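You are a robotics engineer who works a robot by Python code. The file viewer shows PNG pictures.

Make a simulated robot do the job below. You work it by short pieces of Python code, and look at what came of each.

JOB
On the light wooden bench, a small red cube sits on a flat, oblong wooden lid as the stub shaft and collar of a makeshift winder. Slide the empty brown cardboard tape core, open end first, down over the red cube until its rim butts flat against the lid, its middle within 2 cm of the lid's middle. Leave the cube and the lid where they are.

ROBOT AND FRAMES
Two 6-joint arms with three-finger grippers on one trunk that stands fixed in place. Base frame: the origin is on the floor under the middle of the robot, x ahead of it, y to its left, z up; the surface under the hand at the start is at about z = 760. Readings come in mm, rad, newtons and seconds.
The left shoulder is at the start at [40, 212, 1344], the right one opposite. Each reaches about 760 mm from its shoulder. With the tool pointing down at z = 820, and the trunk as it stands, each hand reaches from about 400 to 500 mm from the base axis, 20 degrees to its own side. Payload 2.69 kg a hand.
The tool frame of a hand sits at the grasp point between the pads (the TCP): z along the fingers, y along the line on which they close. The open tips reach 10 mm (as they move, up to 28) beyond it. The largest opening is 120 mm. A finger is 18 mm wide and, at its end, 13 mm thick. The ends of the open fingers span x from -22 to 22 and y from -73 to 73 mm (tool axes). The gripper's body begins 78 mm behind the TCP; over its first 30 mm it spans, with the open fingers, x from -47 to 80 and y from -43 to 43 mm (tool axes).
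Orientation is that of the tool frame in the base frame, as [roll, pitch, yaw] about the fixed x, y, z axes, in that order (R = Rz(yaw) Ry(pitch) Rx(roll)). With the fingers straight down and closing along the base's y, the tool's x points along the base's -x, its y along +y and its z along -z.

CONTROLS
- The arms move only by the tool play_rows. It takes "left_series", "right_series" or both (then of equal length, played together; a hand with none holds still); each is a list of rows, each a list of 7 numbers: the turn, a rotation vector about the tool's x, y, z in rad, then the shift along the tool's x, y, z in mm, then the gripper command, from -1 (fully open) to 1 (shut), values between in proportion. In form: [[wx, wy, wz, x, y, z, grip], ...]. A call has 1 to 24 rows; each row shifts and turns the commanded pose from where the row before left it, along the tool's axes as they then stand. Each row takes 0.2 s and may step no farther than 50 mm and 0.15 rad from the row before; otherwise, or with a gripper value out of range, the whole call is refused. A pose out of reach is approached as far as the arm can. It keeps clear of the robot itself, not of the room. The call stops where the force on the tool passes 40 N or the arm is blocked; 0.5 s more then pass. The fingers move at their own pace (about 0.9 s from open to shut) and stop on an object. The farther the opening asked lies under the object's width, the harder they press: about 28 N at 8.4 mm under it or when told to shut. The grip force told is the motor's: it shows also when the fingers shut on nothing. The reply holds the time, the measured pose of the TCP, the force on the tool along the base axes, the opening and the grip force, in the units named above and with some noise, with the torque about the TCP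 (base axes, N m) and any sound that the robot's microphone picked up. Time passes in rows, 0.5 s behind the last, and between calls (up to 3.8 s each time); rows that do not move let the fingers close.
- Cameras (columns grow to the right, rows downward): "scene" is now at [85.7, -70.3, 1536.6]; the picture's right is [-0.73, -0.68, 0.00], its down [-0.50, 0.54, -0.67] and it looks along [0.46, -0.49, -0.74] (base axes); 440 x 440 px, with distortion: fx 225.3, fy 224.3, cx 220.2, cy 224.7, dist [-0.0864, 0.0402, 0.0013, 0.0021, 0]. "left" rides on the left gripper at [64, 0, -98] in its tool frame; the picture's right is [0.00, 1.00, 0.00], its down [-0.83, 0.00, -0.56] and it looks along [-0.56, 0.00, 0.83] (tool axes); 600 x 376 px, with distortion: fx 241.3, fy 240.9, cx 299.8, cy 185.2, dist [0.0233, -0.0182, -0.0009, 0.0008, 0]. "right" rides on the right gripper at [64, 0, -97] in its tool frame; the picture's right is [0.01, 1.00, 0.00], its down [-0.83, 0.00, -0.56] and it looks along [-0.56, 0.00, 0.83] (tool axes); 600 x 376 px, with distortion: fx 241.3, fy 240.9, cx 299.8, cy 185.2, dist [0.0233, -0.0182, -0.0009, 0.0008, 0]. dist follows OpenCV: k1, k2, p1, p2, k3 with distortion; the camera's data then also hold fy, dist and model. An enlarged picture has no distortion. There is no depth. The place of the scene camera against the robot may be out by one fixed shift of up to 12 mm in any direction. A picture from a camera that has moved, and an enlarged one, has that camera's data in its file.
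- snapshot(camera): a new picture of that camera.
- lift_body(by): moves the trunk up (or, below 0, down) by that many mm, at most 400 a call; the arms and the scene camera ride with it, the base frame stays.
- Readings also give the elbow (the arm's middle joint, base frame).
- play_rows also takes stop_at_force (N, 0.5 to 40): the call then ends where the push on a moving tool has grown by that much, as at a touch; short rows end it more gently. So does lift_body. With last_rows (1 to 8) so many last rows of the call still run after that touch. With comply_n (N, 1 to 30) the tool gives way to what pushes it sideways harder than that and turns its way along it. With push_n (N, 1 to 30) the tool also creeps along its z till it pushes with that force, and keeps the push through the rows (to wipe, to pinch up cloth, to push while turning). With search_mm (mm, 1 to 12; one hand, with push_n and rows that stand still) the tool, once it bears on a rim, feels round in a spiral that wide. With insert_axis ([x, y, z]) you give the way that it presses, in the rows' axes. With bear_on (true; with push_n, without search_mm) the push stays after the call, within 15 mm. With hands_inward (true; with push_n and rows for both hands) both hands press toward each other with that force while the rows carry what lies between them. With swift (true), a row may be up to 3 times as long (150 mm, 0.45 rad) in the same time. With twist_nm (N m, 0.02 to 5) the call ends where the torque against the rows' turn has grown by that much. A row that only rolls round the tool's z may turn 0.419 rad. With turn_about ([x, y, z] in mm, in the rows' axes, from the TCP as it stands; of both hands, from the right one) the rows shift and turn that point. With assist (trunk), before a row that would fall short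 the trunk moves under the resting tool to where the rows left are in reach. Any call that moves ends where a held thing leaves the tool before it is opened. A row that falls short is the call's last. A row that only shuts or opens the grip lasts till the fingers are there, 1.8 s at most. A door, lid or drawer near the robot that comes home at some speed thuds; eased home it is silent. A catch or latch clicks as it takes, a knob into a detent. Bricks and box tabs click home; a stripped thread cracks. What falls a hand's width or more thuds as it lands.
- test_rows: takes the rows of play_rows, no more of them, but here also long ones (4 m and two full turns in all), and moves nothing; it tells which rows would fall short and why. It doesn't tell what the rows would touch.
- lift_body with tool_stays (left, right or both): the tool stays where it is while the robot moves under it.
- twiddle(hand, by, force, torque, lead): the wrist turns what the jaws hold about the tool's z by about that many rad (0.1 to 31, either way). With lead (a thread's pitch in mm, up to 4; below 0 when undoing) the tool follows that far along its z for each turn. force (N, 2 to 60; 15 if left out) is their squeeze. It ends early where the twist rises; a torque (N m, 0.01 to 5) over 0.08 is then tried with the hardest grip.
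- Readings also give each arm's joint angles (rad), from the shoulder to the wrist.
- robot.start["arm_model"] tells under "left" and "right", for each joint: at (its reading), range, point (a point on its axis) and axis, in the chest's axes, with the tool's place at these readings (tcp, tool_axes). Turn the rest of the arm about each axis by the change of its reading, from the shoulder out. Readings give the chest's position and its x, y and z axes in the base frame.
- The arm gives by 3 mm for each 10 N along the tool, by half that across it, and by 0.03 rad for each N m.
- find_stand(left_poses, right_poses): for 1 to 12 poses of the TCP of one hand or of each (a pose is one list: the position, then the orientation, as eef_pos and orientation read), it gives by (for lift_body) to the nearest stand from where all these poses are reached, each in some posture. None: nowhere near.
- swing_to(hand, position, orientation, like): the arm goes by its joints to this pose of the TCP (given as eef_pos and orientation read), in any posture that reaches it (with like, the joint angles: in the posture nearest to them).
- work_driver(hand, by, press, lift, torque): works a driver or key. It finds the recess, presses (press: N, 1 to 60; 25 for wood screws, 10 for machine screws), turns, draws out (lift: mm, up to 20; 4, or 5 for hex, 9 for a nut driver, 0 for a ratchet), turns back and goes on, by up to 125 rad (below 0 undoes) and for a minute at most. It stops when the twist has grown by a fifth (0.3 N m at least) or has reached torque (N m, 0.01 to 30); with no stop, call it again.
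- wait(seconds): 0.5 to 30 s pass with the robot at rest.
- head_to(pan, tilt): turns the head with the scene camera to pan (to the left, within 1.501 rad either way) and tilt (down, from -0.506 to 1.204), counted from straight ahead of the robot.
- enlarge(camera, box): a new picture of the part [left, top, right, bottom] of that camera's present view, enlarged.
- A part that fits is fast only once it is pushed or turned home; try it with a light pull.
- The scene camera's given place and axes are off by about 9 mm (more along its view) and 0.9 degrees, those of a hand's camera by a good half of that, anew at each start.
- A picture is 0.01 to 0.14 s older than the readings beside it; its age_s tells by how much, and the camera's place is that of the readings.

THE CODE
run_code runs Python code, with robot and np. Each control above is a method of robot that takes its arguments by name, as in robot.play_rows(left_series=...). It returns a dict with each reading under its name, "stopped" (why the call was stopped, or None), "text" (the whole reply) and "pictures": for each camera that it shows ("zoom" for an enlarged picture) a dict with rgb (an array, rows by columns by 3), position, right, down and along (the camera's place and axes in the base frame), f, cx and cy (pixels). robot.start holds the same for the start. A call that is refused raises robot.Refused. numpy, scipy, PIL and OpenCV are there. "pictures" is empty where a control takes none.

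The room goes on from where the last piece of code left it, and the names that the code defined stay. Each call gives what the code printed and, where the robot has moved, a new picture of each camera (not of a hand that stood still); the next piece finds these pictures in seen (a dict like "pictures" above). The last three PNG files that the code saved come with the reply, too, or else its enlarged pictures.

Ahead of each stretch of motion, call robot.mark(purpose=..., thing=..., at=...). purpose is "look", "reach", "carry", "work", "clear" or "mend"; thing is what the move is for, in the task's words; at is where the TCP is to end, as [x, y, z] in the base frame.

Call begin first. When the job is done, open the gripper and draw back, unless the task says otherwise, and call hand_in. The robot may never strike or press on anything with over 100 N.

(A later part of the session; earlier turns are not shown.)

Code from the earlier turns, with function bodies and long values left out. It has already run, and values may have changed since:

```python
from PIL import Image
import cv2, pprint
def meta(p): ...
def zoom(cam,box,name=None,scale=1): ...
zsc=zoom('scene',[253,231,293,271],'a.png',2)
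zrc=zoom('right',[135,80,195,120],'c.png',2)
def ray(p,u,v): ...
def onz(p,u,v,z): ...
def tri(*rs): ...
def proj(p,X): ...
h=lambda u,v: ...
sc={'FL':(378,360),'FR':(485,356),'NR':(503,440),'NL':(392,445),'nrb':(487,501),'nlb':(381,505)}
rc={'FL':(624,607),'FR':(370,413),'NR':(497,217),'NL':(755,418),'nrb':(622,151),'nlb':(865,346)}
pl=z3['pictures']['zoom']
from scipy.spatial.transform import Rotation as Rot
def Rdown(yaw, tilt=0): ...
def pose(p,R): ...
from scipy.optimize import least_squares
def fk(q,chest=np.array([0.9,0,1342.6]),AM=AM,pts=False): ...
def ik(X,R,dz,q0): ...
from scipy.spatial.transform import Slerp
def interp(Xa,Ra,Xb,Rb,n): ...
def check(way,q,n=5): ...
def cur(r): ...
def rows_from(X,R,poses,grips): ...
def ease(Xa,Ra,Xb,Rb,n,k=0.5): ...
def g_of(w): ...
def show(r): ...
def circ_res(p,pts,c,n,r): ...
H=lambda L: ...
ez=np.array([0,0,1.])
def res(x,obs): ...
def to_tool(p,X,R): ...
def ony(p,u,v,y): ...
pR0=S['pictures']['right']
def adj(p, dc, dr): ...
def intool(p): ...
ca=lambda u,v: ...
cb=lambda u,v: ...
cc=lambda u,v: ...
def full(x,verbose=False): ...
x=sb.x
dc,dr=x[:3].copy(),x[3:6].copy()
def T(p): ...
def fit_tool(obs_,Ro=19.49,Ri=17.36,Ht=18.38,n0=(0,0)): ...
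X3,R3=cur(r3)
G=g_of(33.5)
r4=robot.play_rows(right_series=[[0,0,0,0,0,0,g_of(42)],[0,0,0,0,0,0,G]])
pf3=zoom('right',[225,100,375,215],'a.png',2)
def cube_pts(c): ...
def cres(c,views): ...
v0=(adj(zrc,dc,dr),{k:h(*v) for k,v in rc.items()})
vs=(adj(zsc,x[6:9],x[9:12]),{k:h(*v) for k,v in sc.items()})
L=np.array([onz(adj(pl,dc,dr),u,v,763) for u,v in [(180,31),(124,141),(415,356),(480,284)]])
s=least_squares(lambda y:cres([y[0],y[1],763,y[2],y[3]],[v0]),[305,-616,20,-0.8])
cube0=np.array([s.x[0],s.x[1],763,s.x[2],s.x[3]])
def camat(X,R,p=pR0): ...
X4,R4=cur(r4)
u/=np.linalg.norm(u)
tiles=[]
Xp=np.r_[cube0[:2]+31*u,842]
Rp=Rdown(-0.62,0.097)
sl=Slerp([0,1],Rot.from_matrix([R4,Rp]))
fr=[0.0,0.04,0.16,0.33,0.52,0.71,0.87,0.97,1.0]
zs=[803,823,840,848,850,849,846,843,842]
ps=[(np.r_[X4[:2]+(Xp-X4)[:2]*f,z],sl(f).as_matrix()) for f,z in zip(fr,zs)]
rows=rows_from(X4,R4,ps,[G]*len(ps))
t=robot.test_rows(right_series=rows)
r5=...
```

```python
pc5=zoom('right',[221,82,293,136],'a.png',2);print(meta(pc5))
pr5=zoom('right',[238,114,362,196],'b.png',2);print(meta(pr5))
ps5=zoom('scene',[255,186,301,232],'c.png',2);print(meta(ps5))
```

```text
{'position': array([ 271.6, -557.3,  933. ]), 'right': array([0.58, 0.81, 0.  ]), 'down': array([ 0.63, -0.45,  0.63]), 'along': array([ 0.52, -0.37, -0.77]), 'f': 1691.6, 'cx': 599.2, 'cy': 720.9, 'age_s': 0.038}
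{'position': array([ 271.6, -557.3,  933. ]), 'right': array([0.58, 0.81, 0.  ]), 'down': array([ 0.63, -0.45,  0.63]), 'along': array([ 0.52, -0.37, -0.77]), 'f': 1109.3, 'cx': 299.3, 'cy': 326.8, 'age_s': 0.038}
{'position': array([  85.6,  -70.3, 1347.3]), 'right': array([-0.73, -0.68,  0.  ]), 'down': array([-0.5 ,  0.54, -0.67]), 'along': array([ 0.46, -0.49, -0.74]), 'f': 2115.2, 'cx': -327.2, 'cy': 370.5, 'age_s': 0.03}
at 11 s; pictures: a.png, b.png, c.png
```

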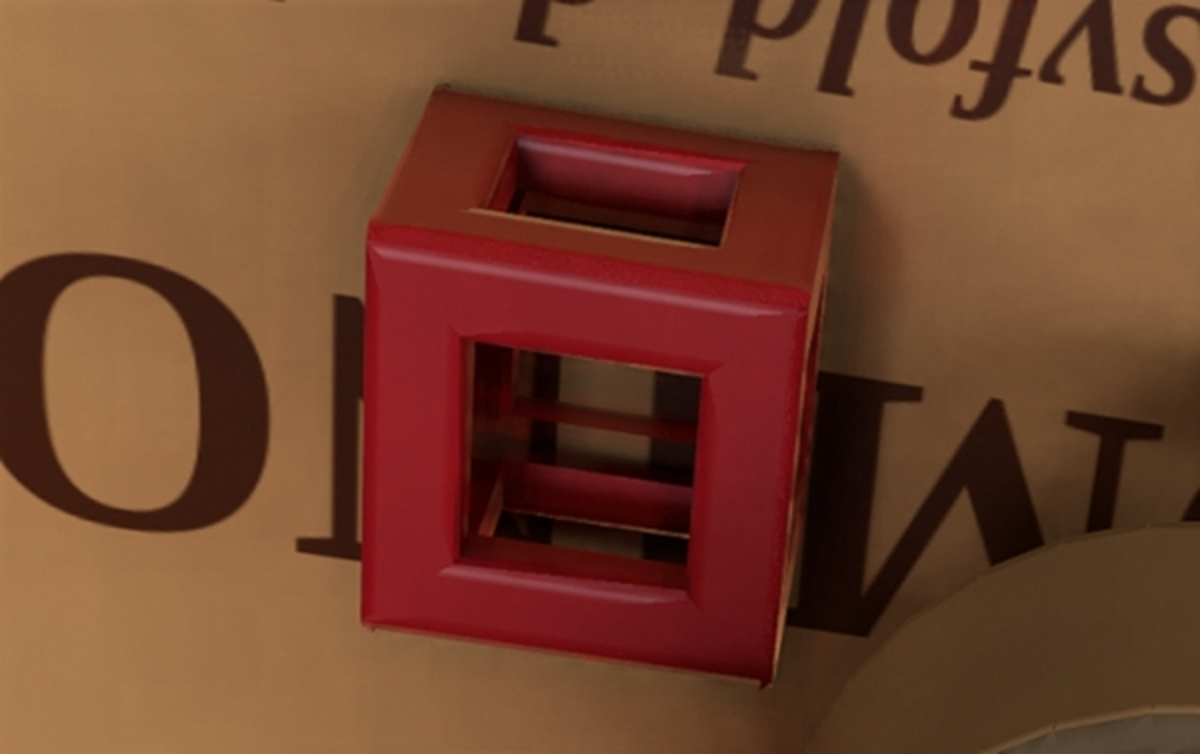

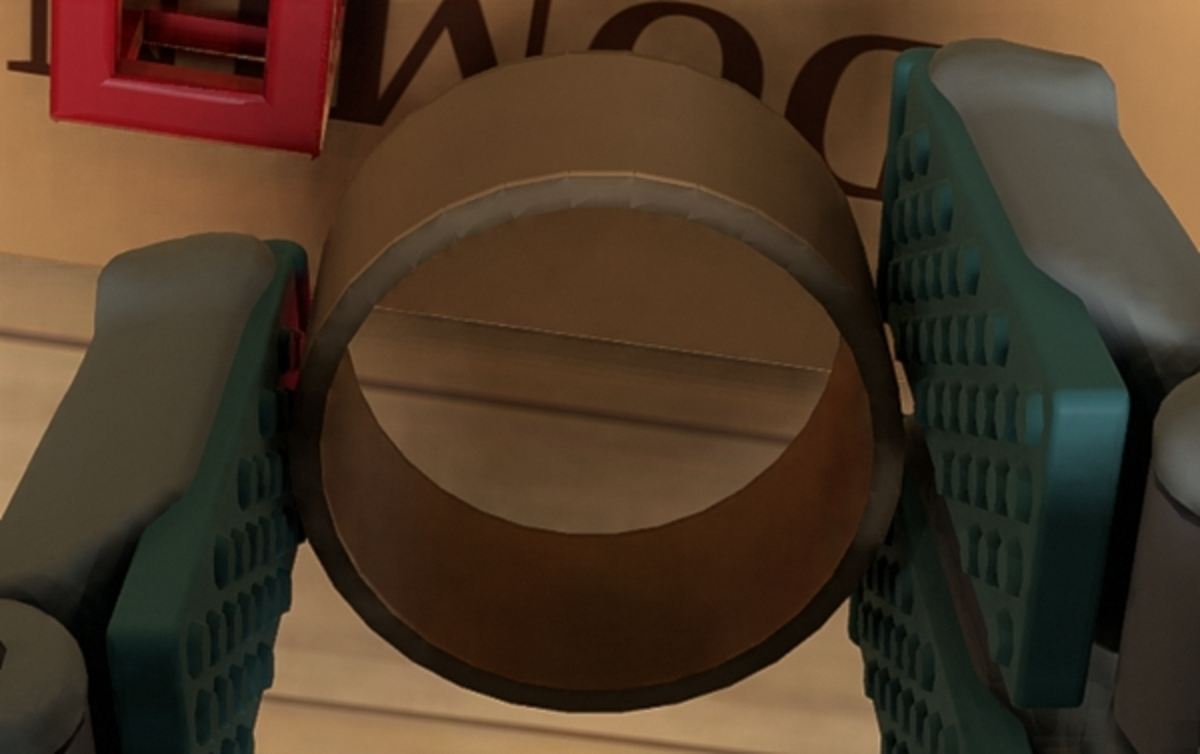

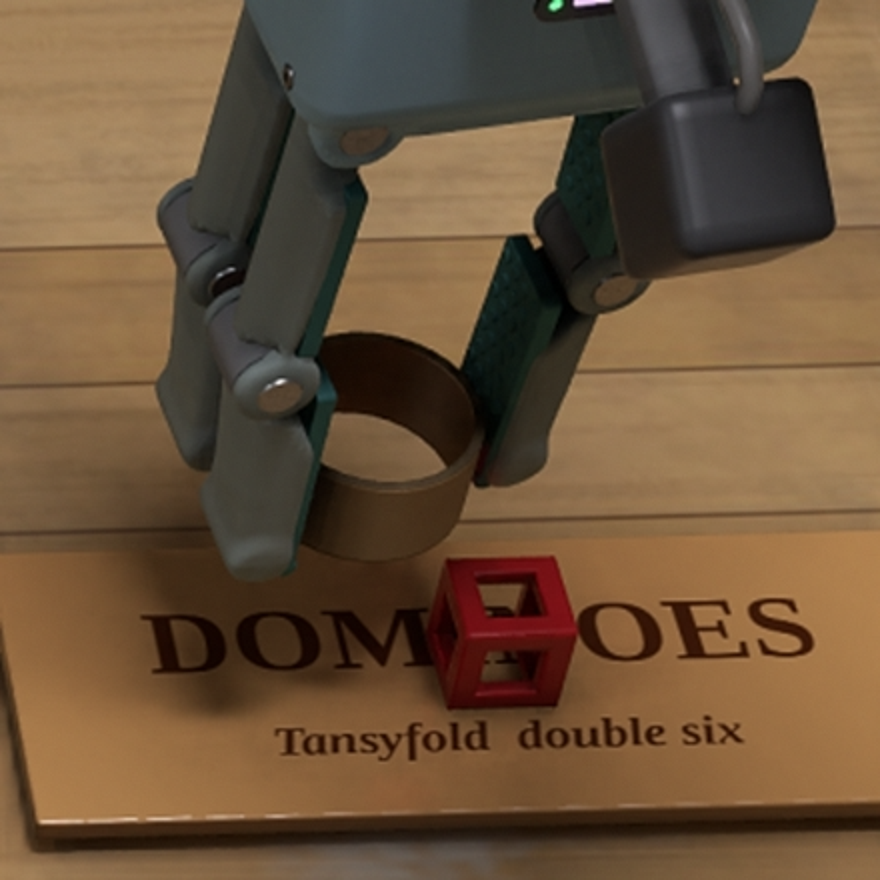

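```python
obs5=[(pr5,H([(290,440),(904,440),(600,172),(598,713),(500,186),(700,186),(395,240),(812,245),(400,648),(800,645),(330,576),(858,580)]),'to'),
      (pr5,H([(320,440),(875,440),(605,207),(598,688),(460,238),(745,240),(400,610),(800,607)]),'ti'),
      (pr5,H([(603,50),(460,84),(745,87),(385,137),(820,152)]),'bo'),
      (pr5,H([(598,535),(440,485),(760,478),(375,418),(820,398)]),'bi')]
y5,e=fit_tool(obs5);print(y5.round(3).tolist(),e)
X5,R5=cur(r5)
c5={'FL':(772,686),'FR':(360,626),'NR':(368,225),'NL':(809,290),'nrb':(436,88),'nlb':(839,153)}
c5={k:h(*v) for k,v in c5.items()}
s5={'FL':(446,559),'FR':(555,556),'NR':(577,632),'NL':(463,636),'nrb':(557,706),'nlb':(448,709)}
s5={k:h(*v) for k,v in s5.items()}
vA=(adj(pc5,dc,dr),c5);vB=(camat(X5,R5,pc5),c5);vS=(adj(ps5,x[6:9],x[9:12]),s5)
for nm,v in (('given',vA),('tool',vB),('scene',vS)):
    for a_ in (19.8,20,20.2):
        s=least_squares(lambda y:cres([y[0],y[1],y[2],a_,y[3]],[v]),[305,-616,763,-0.8]);print(nm,a_,s.x,s.fun.std())
s=least_squares(cres,cube0,args=([vA,v0],));print('two hand views',s.x,s.fun.std())
s=least_squares(cres,cube0,args=([vA,v0,vS,vs],));print('all',s.x,s.fun.std())
print('ring bottom',X5+R5@y5[:3],'axis',(R5@np.array([y5[3],y5[4],-1])).round(3).tolist())
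```

```text
[0.951, 0.219, 32.063, -0.037, 0.007] [-1.85 -2.76 -0.04  2.83  0.08  0.02 -0.84 -0.47 -0.39  0.88 -0.96 -2.07
  0.34 -0.21 -0.41  2.83  0.35  0.66 -1.41 -0.03  1.53  0.16  1.86  0.31
  0.37  0.54 -0.97  0.29 -0.25 -2.  ]
given 19.8 [ 305.39 -614.45  770.54   -0.79] 1.7417403338286879
given 20 [ 305.78 -615.07  768.79   -0.79] 1.7417403340928117
given 20.2 [ 306.16 -615.69  767.05   -0.79] 1.7417403340606088
tool 19.8 [ 303.42 -614.18  771.51   -0.78] 1.7224955110772167
tool 20 [ 303.81 -614.8   769.77   -0.78] 1.7224955110597233
tool 20.2 [ 304.19 -615.42  768.03   -0.78] 1.7224955110733253
scene 19.8 [ 304.04 -610.04  770.12   -0.8 ] 0.8164006400741156
scene 20 [ 306.27 -615.44  764.34   -0.8 ] 0.816400640065621
scene 20.2 [ 308.49 -620.85  758.56   -0.8 ] 0.816400640068644
two hand views [ 306.14 -616.66  764.74   20.34   -0.78] 5.2963301875041555
all [ 306.7  -617.58  762.36   20.53   -0.79] 3.9516614691639593
ring bottom [ 331.69 -598.82  810.79] axis [-0.045, 0.039, 0.999]
at 11 s; pictures: none, as the robot has not moved
```

```python
from scipy.ndimage import map_coordinates,gaussian_filter
def circle3(c,n,r,th):
    a=np.cross([0,1,0],n);a/=np.linalg.norm(a);b=np.cross(n,a)
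    return c+r*(np.cos(th)[:,None]*a+np.sin(th)[:,None]*b)
def draw_ring(p,cam,c,n,Ro,Ri,Ht,name,sc_=2):
    im=cv2.resize(p['rgb'].copy(),None,fx=sc_,fy=sc_,interpolation=cv2.INTER_CUBIC)
    im=np.clip(im*1.5,0,255).astype(np.uint8)
    th=np.linspace(0,2*np.pi,90)
    for cc_,r in ((c,Ro),(c,Ri),(c+n*Ht,Ro),(c+n*Ht,Ri)):
        for P in circle3(cc_,n,r,th):
            uv=(proj(cam,P)+.5)*sc_-.5;cv2.circle(im,(int(round(uv[0])),int(round(uv[1]))),1,(0,255,255),-1)
    Image.fromarray(im).save(name)
n5=np.array([y5[3],y5[4],-1]);n5/=np.linalg.norm(n5)
draw_ring(pr5,T(pr5),y5[:3],n5,19.49,17.36,18.38,'a.png')
draw_ring(ps5,vS[0],X5+R5@y5[:3],R5@n5,19.49,17.36,18.38,'b.png')
pl5=zoom('right',[100,10,410,160],'c.png',2);print(meta(pl5))
```

```text
{'position': array([ 271.6, -557.3,  933. ]), 'right': array([0.58, 0.81, 0.  ]), 'down': array([ 0.63, -0.45,  0.63]), 'along': array([ 0.52, -0.37, -0.77]), 'f': 468.0, 'cx': 387.3, 'cy': 382.0, 'age_s': 0.038}
at 11 s; pictures: a.png, b.png, c.png
```

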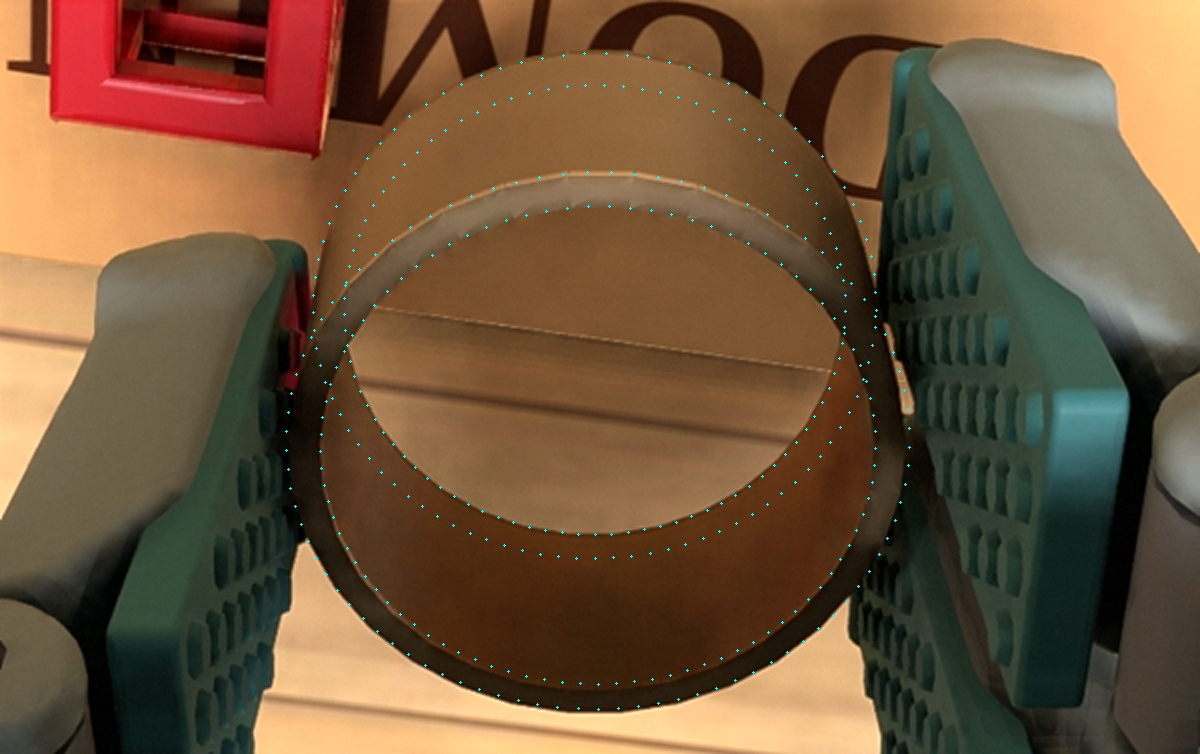

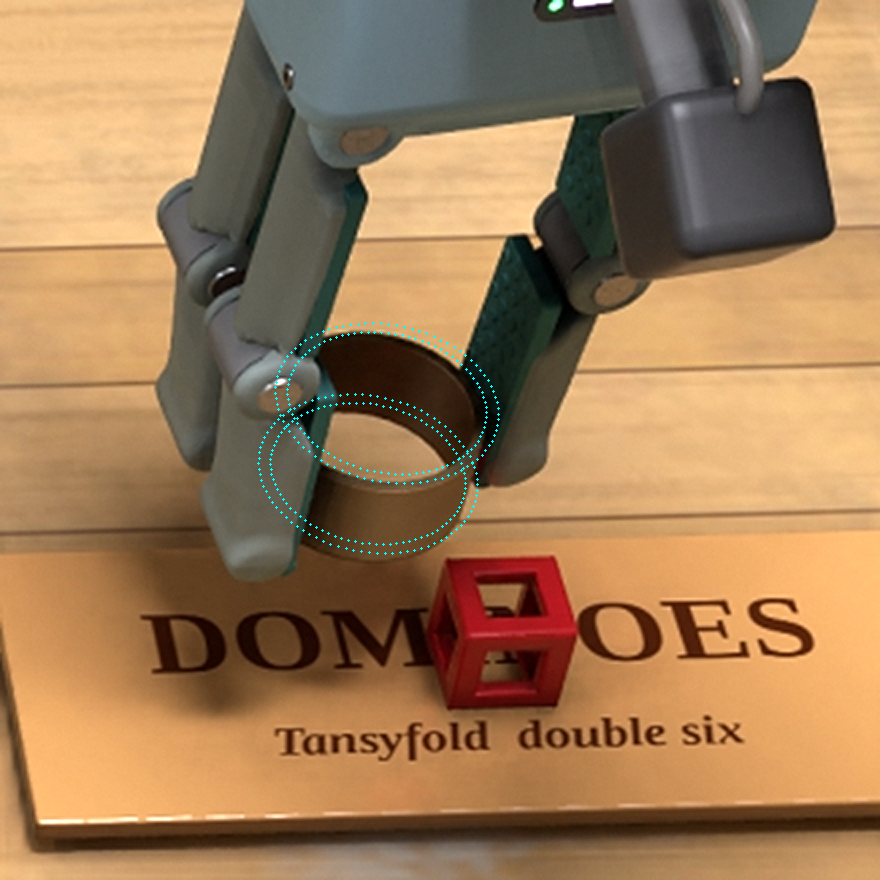

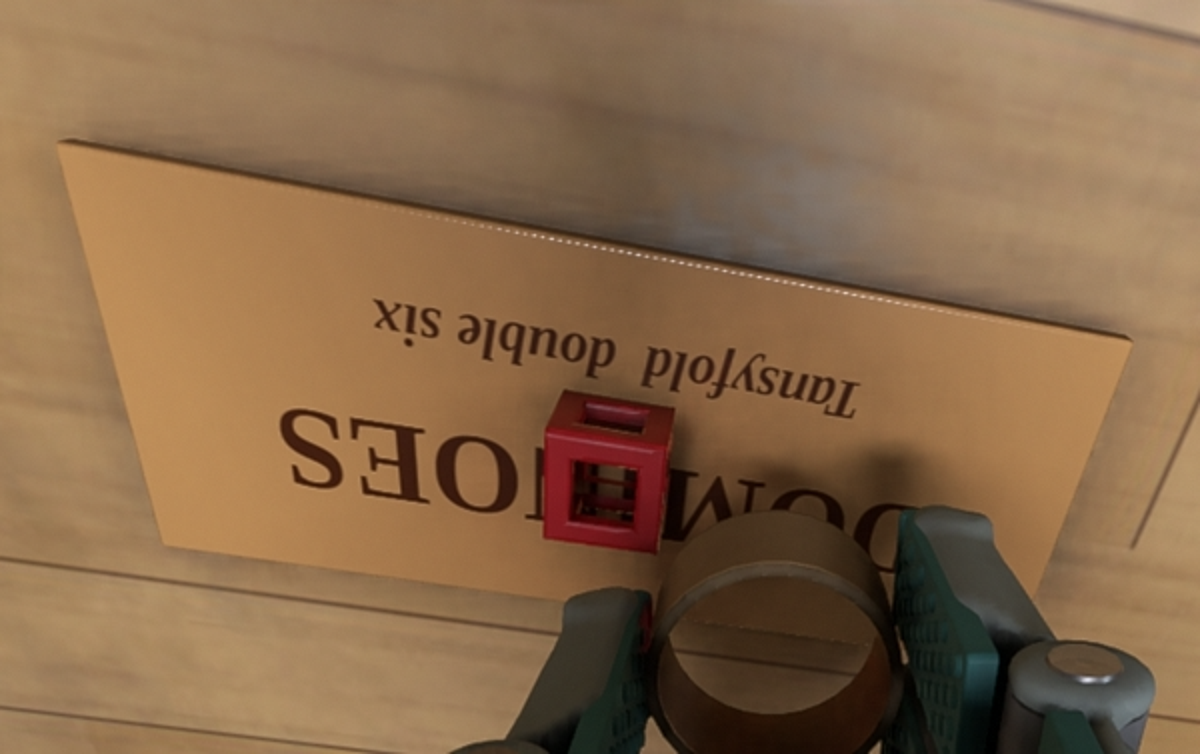

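```python
lid0=[(180,31),(124,141),(415,356),(480,284)]   # start hand zoom: NR, FR, FL, NL
lid5=H([(58,143),(163,545),None or (0,0),(1132,340)]);lid5[2]=None
lidS5=[None,None,None,h(35,823)]
sobs5=[(ps5,H([(360,332),(430,348),(470,385),(390,490),(450,472),(335,482)]),'to'),(ps5,H([(378,561),(320,548),(440,543)]),'bo'),(ps5,H([(350,411),(410,424),(445,462)]),'bi')]
def full2(z,verbose=False):
    xx=z[:45];out=list(full(xx)[:18-5])  # priors of mounts
    base=full(xx)
    dc_,dr_=xx[0:3],xx[3:6];d0=xx[33:39]
    cube=z[45:50];rt=z[50:55];d5=z[55:61];lid=z[61:69].reshape(4,2);ds=z[69:72]
    A0=lambda p:adj(adj(p,dc_,dr_),d0[:3],d0[3:]);A5=lambda p:adj(adj(p,dc_,dr_),d5[:3],d5[3:]);AS=lambda p:adj(p,xx[6:9],xx[9:12]);AS5=lambda p:adj(AS(p),ds,np.zeros(3))
    Ht,Ro,Ri=xx[15:18]
    r_c=list(cres(cube,[(A0(zrc),v0[1])])/1.5)+list(cres(cube,[(AS(zsc),vs[1])])/1.2)+list(cres(cube,[(A5(pc5),c5)])/2.0)+list(cres(cube,[(AS5(ps5),s5)])/1.2)
    r_l=[]
    for k in range(4):
        P=np.r_[lid[k],cube[2]]
        r_l+=list((proj(A0(pl),P)-lid0[k])/1.0)
        if lid5[k] is not None:r_l+=list((proj(A5(pl5),P)-lid5[k])/1.0)
        if lidS5[k] is not None:r_l+=list((proj(AS5(ps5),P)-lidS5[k])/1.5)
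    n=np.array([rt[3],rt[4],1.]);n/=np.linalg.norm(n);r_r=[]
    for p,pts,k in obs5+sobs5:
        c=rt[:3]+(n*Ht if k[0]=='t' else 0)
        r_r+=[a/1.3 for a in circ_res(A5(p) if p is pr5 else AS5(p),pts,c,n,Ro if k[1]=='o' else Ri)]
    pri=list(d5/[1.2,1.2,1.2,.003,.003,.003])+list(ds/0.4)+[(cube[2]-xx[14]-4)/2.0]
    if verbose:print(np.array(r_c),np.array(r_l),np.array(r_r),sep='\n')
    return np.r_[base,r_c,r_l,r_r,pri]
z0=np.r_[x,cube0,X5+R5@y5[:3],-.045,.039,np.zeros(6),L[:,:2].ravel(),np.zeros(3)]
sb2=least_squares(full2,z0,x_scale='jac');z=sb2.x;full2(z,True)
cov=np.linalg.inv(sb2.jac.T@sb2.jac)
print('dc',z[:3],'dr',z[3:6]*57.3,'ring',z[12:18]);print('cube',z[45:50],'held',z[50:53],z[53:55].round(3).tolist(),'d5',z[55:58],z[58:61]*57.3)
J=np.zeros((3,len(z)));J[:,45:48]=np.eye(3);J[:,50:53]=-np.eye(3)
print('offset',J@z,np.sqrt(np.diag(J@cov@J.T)),'lid mid',z[61:69].reshape(4,2).mean(0))
```

```text
[-1.11  0.69 -0.68  1.22  0.99 -0.47  0.13 -0.22  1.    0.09  0.19 -0.34
 -0.16 -0.99 -0.67 -0.65  0.54  0.49  2.06 -0.24 -0.42  0.99 -0.27  0.67
 -0.91 -0.45  1.1  -0.12  0.14  0.56 -1.07  1.58  0.85 -0.96 -0.82 -1.01
 -0.49 -0.52 -0.92 -0.56  0.1   0.3   1.82 -0.05 -0.75  0.72 -0.25  0.77]
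[-0.01 -0.18  0.09  0.06  0.1  -0.33  0.08  0.23  0.   -0.   -0.61 -0.11
  0.97  0.36  0.97  0.15]
[-1.14 -2.05 -0.04  2.11  0.17 -0.06 -0.4  -0.45 -0.31  0.76 -0.62 -1.48
  0.36 -0.29 -0.51  1.96  0.25  0.22 -1.2  -0.11  1.15  0.13  1.5   0.28
  0.48  0.49 -0.83  0.52 -0.3  -1.21 -0.42  0.09 -1.15  0.03 -1.53  1.22
  0.73 -1.15  1.29 -0.46  1.74  0.02]
dc [  0.96   1.79 -11.46] dr [-0.33  0.26  0.41] ring [ 508.87 -469.96  759.2    18.42   19.34   17.26]
cube [ 305.76 -616.02  765.26   20.13   -0.79] held [ 332.84 -599.17  809.2 ] [-0.047, 0.04] d5 [-0.45 -0.78  0.9 ] [0.11 0.01 0.02]
offset [-27.08 -16.85 -43.94] [0.27 0.3  0.54] lid mid [ 305.42 -615.58]
at 11 s; pictures: none, as the robot has not moved
```

```python
off=J@z
cubeB=X5+R5@y5[:3]+off;print(cubeB)
nw=np.array([z[53],z[54],1.]);nw/=np.linalg.norm(nw)
ax=np.cross(nw,ez);Rl=Rot.from_rotvec(ax/np.linalg.norm(ax)*np.arcsin(np.linalg.norm(ax))).as_matrix()@R5
print(Rot.from_matrix(Rl).as_euler('xyz').round(3).tolist())
Xa=cubeB+[0,0,26.5]-Rl@y5[:3];Xb=cubeB-Rl@y5[:3];print(Xa,Xb)
q5=np.array(r5['right_joint angles'])
for X_ in (Xa,Xb,Xb+[0,0,50]):print(ik(X_,Rl,-189.3,q5))
sl=Slerp([0,1],Rot.from_matrix([R5,Rl]))
ps=[(X5+(Xa-X5)*np.array([f,f,g]),sl(f).as_matrix()) for f,g in [(.3,.15),(.7,.45),(.94,.8),(1,1)]]
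rows=rows_from(X5,R5,ps,[G]*4)
t=robot.test_rows(right_series=rows);print(t['text'])
if 'every row is in reach' in t['text']:
    robot.mark(purpose='carry',thing='brown cardboard tape core',at=Xa.tolist())
    r6=robot.play_rows(right_series=rows);show(r6)
    pr6=zoom('right',[232,104,368,196],'a.png',2);print(meta(pr6))
    ps6=zoom('scene',[261,190,301,230],'b.png',2);print(meta(ps6))
```

```text
[ 304.61 -615.67  766.86]
[3.134, 0.035, 2.522]
[ 304.21 -615.95  825.43] [ 304.21 -615.95  798.93]
(array([ 0.25,  1.18,  0.  ,  1.06,  1.11, -1.57,  0.15]), np.float64(6.547841860187191e-12))
(array([ 0.26,  1.12,  0.  ,  1.  ,  1.06, -1.52,  0.11]), np.float64(2.703413263094176e-13))
(array([ 0.25,  1.23,  0.  ,  1.1 ,  1.16, -1.6 ,  0.18]), np.float64(1.4804378023550448e-12))
every row is in reach
stopped None
time 12.6
right_eef_pos [305.3, -616.1, 824.9]
right_orientation [3.135, 0.039, 2.521]
right_contact_force [-1.1, -1.0, 0.1]
right_torque [0.04, 0.0, 0.0]
right_opening 38.4
right_gripper_force 12.8
right_joint angles [0.244, 1.173, 0.0, 1.059, 1.108, -1.557, 0.152]
chest position [0.6, -0.3, 1153.3]
{'position': array([ 249.8, -579.9,  919.6]), 'right': array([0.58, 0.82, 0.01]), 'down': array([ 0.66, -0.47,  0.59]), 'along': array([ 0.48, -0.34, -0.81]), 'f': 989.1, 'cx': 299.3, 'cy': 332.1, 'age_s': 0.035}
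{'position': array([  85.5,  -70.3, 1347.3]), 'right': array([-0.73, -0.68,  0.  ]), 'down': array([-0.5 ,  0.54, -0.67]), 'along': array([ 0.46, -0.49, -0.74]), 'f': 2434.0, 'cx': -441.9, 'cy': 381.6, 'age_s': 0.027}
at 13 s; pictures: scene, right, a.png, b.png
```

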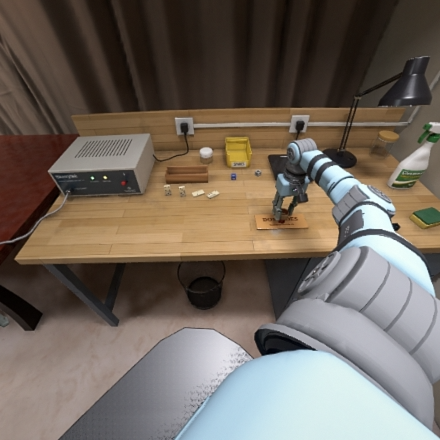

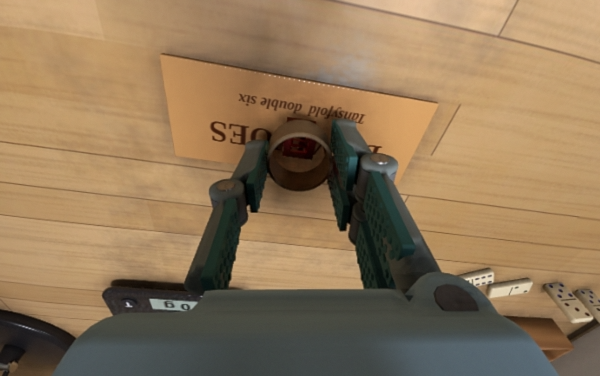

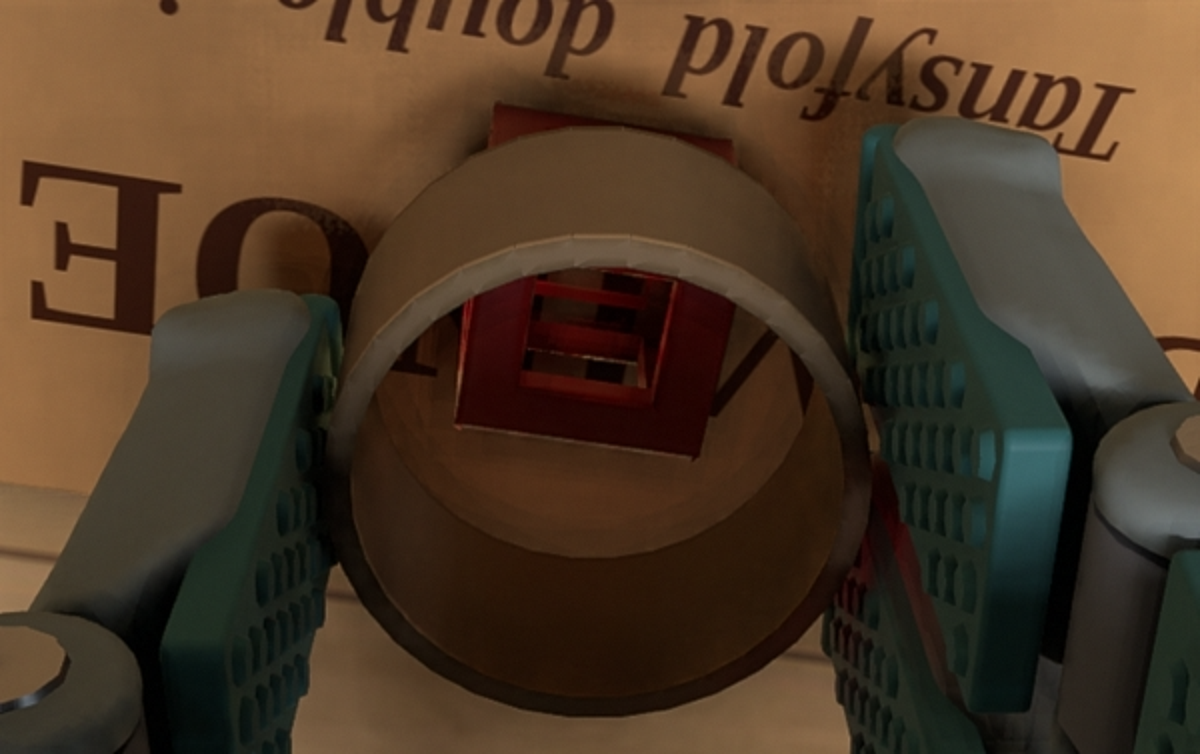

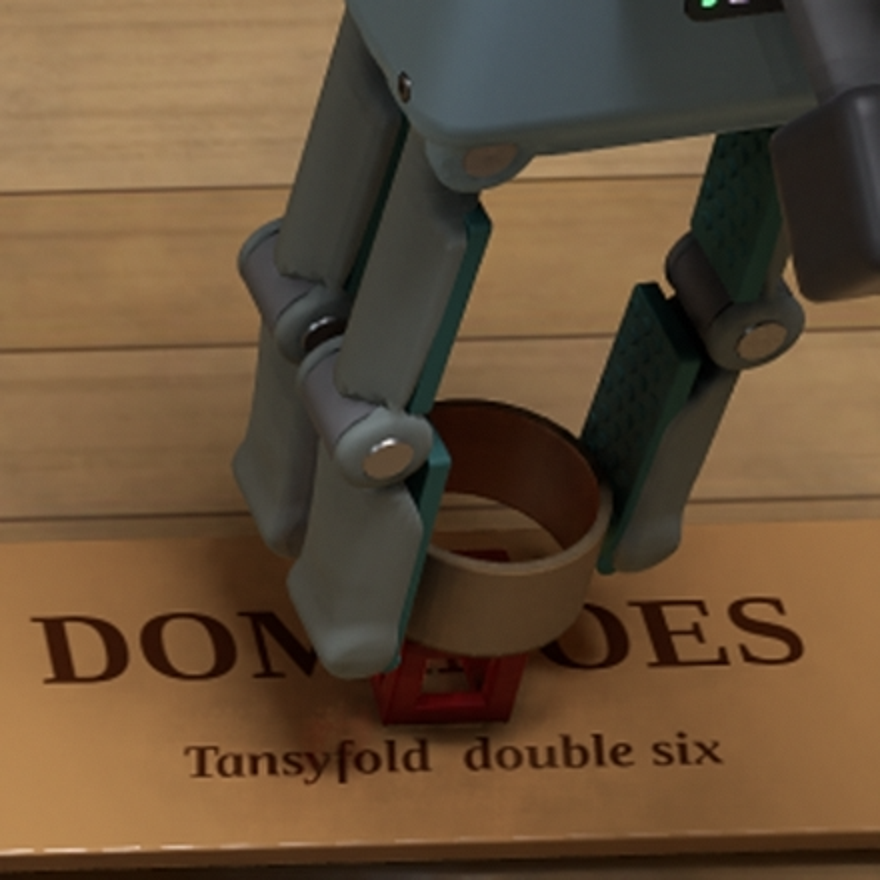

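```python
X6,R6=cur(r6)
obs6=[(pr6,H([(327,480),(871,480),(603,234),(598,717),(515,246),(690,246),(420,293),(785,297),(400,643),(790,643)]),'to'),
      (pr6,H([(351,480),(844,480),(605,266),(598,696),(480,293),(735,298)]),'ti'),
      (pr6,H([(603,125),(480,153),(735,163),(410,203),(795,215)]),'bo'),
      (pr6,H([(598,557),(460,516),(740,510)]),'bi')]
y6,e=fit_tool(obs6,Ro=19.34,Ri=17.26,Ht=18.42);print(y6.round(3).tolist(),e)
c6={k:h(*v) for k,v in {'FL':(697,459),'FR':(454,427),'nrb':(495,102),'nlb':(734,140)}.items()}
s6={k:h(*v) for k,v in {'FR':(508,549),'nrb':(509,722),'nlb':(383,725)}.items()}
sobs6=[(ps6,H([(460,399),(550,420),(612,505),(510,573),(580,552),(440,562)]),'to'),(ps6,H([(490,655),(420,641),(560,635)]),'bo'),(ps6,H([(450,493),(510,506),(555,542)]),'bi')]
cube=z[45:50];Ht,Ro,Ri=z[15:18]
def f6(v):
    A=adj(adj(pr6,z[0:3],z[3:6]),v[:3],v[3:6]);B=adj(adj(adj(ps6,z[6:9],z[9:12]),z[69:72],np.zeros(3)),v[6:9],np.zeros(3))
    n=np.array([v[12],v[13],1.]);n/=np.linalg.norm(n);out=list(v[:6]/[1.5,1.5,1.5,.003,.003,.003])+list(v[6:9]/.4)
    out+=list(cres(cube,[(A,c6)])/1.2)+list(cres(cube,[(B,s6)])/1.3)
    for p,pts,k in obs6+sobs6:
        c=v[9:12]+(n*Ht if k[0]=='t' else 0)
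        out+=[a/1.3 for a in circ_res(A if p is pr6 else B,pts,c,n,Ro if k[1]=='o' else Ri)]
    return np.array(out)
s=least_squares(f6,np.r_[np.zeros(9),X6+R6@y6[:3],0,0]);print(s.fun);v6=s.x
print('cube - ring',cube[:3]-v6[9:12],'axis',v6[12:14].round(3).tolist())
s=least_squares(lambda y:cres([y[0],y[1],y[2],20.13,y[3]],[(camat(X6,R6,pr6),c6)]),[305,-616,763,-0.8]);print('hand only',s.x,s.x[:3]-(X6+R6@y6[:3]))
```

```text
[1.423, 0.258, 31.162, -0.035, 0.007] [-3.11 -2.62  0.44  2.05  0.23  0.78 -0.43 -0.58 -0.06 -1.6  -0.11 -1.2
 -0.55  2.66 -0.59  0.56  1.69  0.56  1.12 -0.    0.33 -0.38 -0.56  0.23]
[ 0.22 -0.81  1.19  0.64 -0.15 -0.32 -0.09  0.63 -0.01 -0.14  0.55  0.69
 -0.23  0.49 -0.33 -1.6  -0.66 -1.17 -0.96 -0.5   0.25  0.25  0.48 -2.33
 -2.02  0.4   1.6   0.22  0.67 -0.29 -0.38  0.05 -1.27  0.   -0.9  -0.34
  2.09 -0.39  0.53  1.34  0.52  0.85  0.12  0.19 -0.26 -0.28  0.08  0.47
  0.29 -0.1  -0.03 -1.    0.94 -0.32 -1.33  0.28 -0.59 -0.09 -1.16]
cube - ring [ -0.18   0.31 -25.56] axis [-0.002, -0.001]
hand only [ 305.23 -615.24  768.36   -0.79] [ -0.17   0.36 -25.35]
at 13 s; pictures: none, as the robot has not moved
```

```python
steps=np.cumsum([5,5,5,4,3,2,1.2,1,1,1])
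ps=[(X6+np.array([-0.2,0.3,0])*min(1,s_/5)-ez*s_,R6) for s_ in steps]
rows=rows_from(X6,R6,ps,[G]*len(ps))
robot.mark(purpose='carry',thing='brown cardboard tape core',at=(X6+[-0.2,0.3,-25.6]).tolist())
r7=robot.play_rows(right_series=rows,stop_at_force=3);show(r7)
pr7=zoom('right',[232,104,368,196],'a.png',2);print(meta(pr7))
ps7=zoom('scene',[261,195,301,235],'b.png',2);print(meta(ps7))
```

```text
stopped stopped in row 10 (right hand): the force on the tool changed by as much as was asked; the commanded pose now lies on the row's line, as far along as the tool got
time 15.2
right_eef_pos [305.3, -616.2, 798.4]
right_orientation [3.135, 0.04, 2.521]
right_contact_force [0.1, 0.2, 0.8]
right_torque [-0.01, -0.02, 0.02]
right_opening 38.4
right_gripper_force 12.9
right_joint angles [0.253, 1.117, 0.0, 1.004, 1.056, -1.513, 0.117]
chest position [0.7, -0.1, 1153.2]
{'position': array([ 249.1, -578.6,  893.2]), 'right': array([0.58, 0.82, 0.01]), 'down': array([ 0.66, -0.47,  0.59]), 'along': array([ 0.48, -0.34, -0.81]), 'f': 989.1, 'cx': 299.3, 'cy': 332.1, 'age_s': 0.032}
{'position': array([  85.6,  -70.2, 1347.3]), 'right': array([-0.73, -0.68,  0.  ]), 'down': array([-0.5 ,  0.54, -0.67]), 'along': array([ 0.46, -0.49, -0.74]), 'f': 2434.0, 'cx': -441.9, 'cy': 326.9, 'age_s': 0.025}
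at 15 s; pictures: scene, right, a.png, b.png
```

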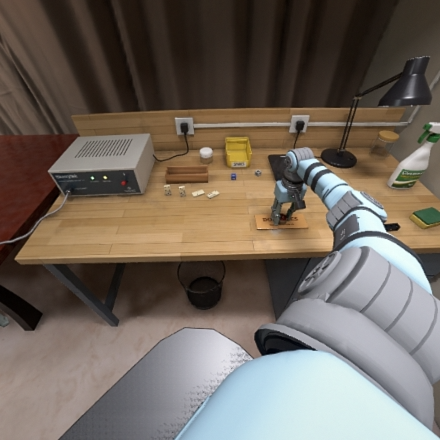

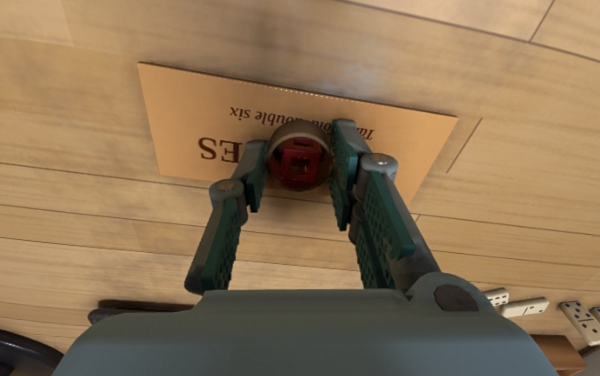

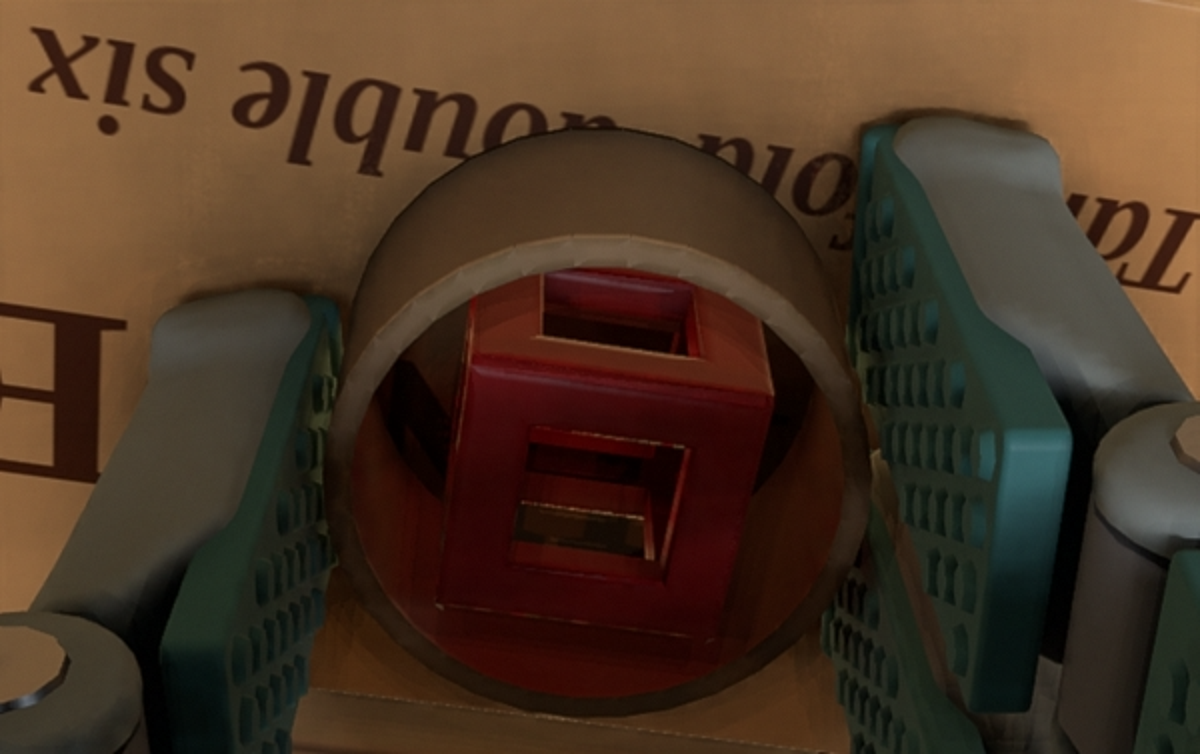

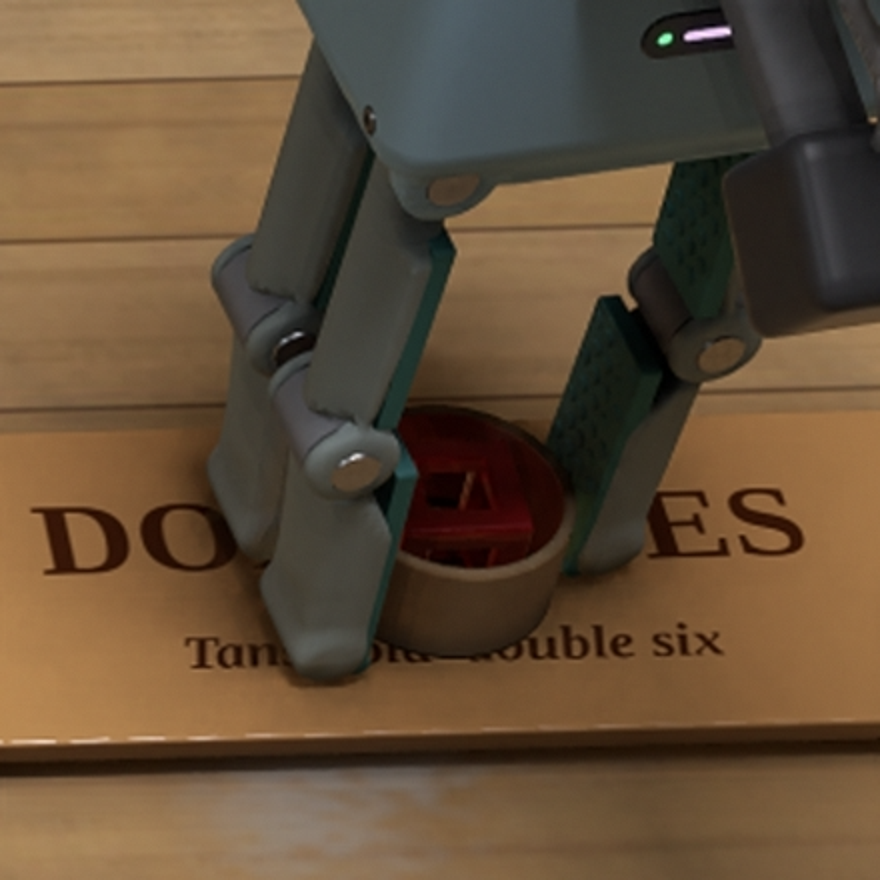

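```python
X7,R7=cur(r7)
Xe=X7+np.array([10,45,95]);Re=Rdown(-0.62,0.08)
print(ik(Xe,Re,-189.3,np.array(r7['right_joint angles'])))
sl=Slerp([0,1],Rot.from_matrix([R7,Re]))
ps=[(X7,R7),(X7,R7)]+[(X7+(Xe-X7)*np.array([f,f,g]),sl(f).as_matrix()) for f,g in [(0,.1),(0.03,.35),(.35,.65),(.8,.9),(1,1)]]
rows=rows_from(X7,R7,ps,[g_of(52),g_of(64),g_of(72),g_of(88),g_of(104),-1,-1])
t=robot.test_rows(right_series=rows);print(t['text'])
if 'every row is in reach' in t['text']:
    robot.mark(purpose='clear',thing='brown cardboard tape core',at=Xe.tolist())
    r8=robot.play_rows(right_series=rows);show(r8)
    pr8=zoom('right',[160,20,350,150],'a.png',2);print(meta(pr8))
    ps8=zoom('scene',[251,188,311,248],'b.png',2);print(meta(ps8))
```

```text
(array([-0.02,  1.47,  0.  ,  1.44,  1.44, -1.47,  0.5 ]), np.float64(1.3816047140596828e-13))
every row is in reach
stopped None
time 17.8
right_eef_pos [314.4, -570.8, 893.7]
right_orientation [-3.14, 0.073, 2.519]
right_contact_force [-1.1, -0.1, 0.2]
right_torque [0.02, -0.02, 0.03]
right_opening 119.8
right_gripper_force 0.0
right_joint angles [0.002, 1.454, 0.0, 1.44, 1.419, -1.491, 0.494]
chest position [0.7, -0.3, 1153.3]
{'position': array([ 258.7, -531.2,  985.6]), 'right': array([ 0.58,  0.81, -0.  ]), 'down': array([ 0.64, -0.46,  0.62]), 'along': array([ 0.5 , -0.36, -0.79]), 'f': 703.6, 'cx': 429.7, 'cy': 478.4, 'age_s': 0.044}
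{'position': array([  85.6,  -70.4, 1347.3]), 'right': array([-0.73, -0.68, -0.  ]), 'down': array([-0.5 ,  0.54, -0.67]), 'along': array([ 0.46, -0.49, -0.74]), 'f': 1621.5, 'cx': -222.3, 'cy': 269.7, 'age_s': 0.036}
at 18 s; pictures: scene, right, a.png, b.png
```

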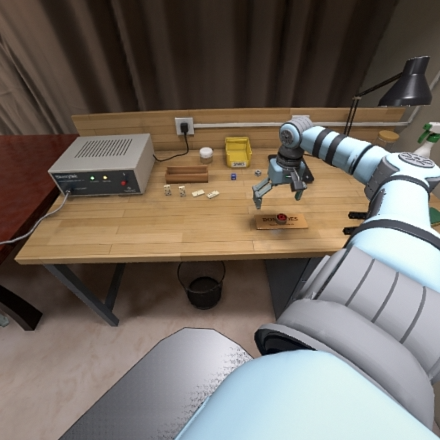

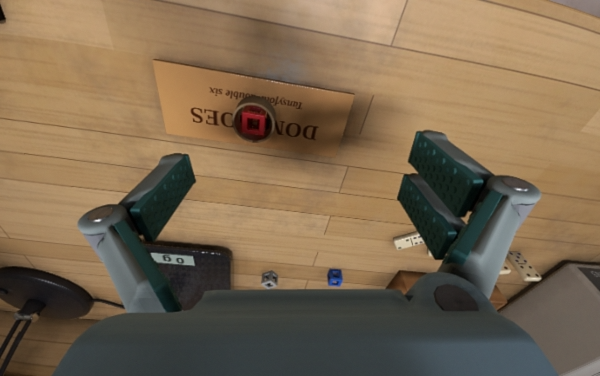

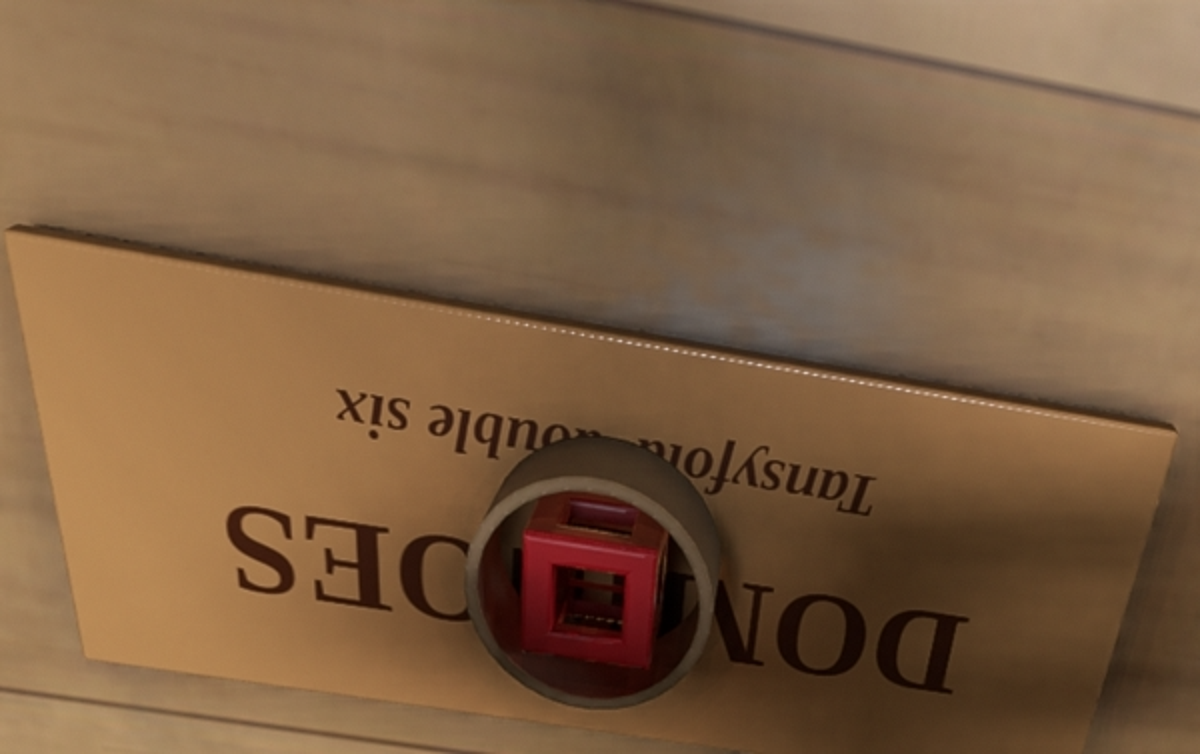

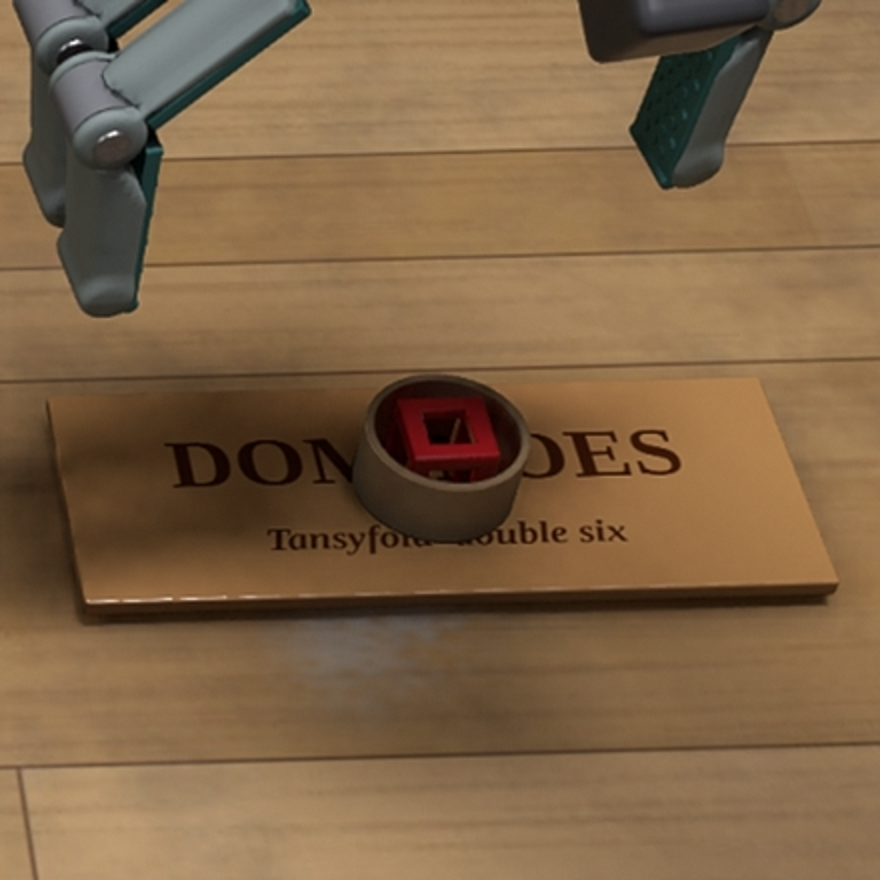

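```python
B=adj(ps8,z[6:9],z[9:12]);zl=z[47]
L8=np.array([onz(B,*h(*uv),zl) for uv in [(838,583),(758,377),(48,399),(85,603)]]);print(L8,L8.mean(0),'before',z[61:69].reshape(4,2))
o8=[(H([(365,425),(531,440),(440,374),(452,490)]),1),(H([(440,542),(354,480),(380,524)]),0)]
s=least_squares(lambda v:sum([circ_res(B,pts,np.array([v[0],v[1],zl+k*Ht]),ez,Ro) for pts,k in o8],[]),[305,-616]);print('core',s.x,s.fun,'from lid middle',np.linalg.norm(s.x-L8.mean(0)[:2]))
C=np.array([onz(B,*h(*uv),zl+20.13) for uv in [(398,400),(484,398),(501,457),(412,460)]]);print('cube',C.mean(0),'before',z[45:47])
```

```text
[[ 217.68 -653.75  765.26]
 [ 266.54 -703.24  765.26]
 [ 393.13 -575.97  765.26]
 [ 345.01 -527.5   765.26]] [ 305.59 -615.11  765.26] before [[ 217.73 -654.21]
 [ 266.51 -703.91]
 [ 392.72 -576.38]
 [ 344.72 -527.83]]
core [ 306.01 -616.2 ] [ 0.33  0.74  0.87  0.14 -0.29 -0.54  1.35] from lid middle 1.1676122269621836
cube [ 305.67 -615.69  785.39] before [ 305.76 -616.02]
at 18 s; pictures: none, as the robot has not moved
```

Request:
hand_in()

```text
Handed in.
```

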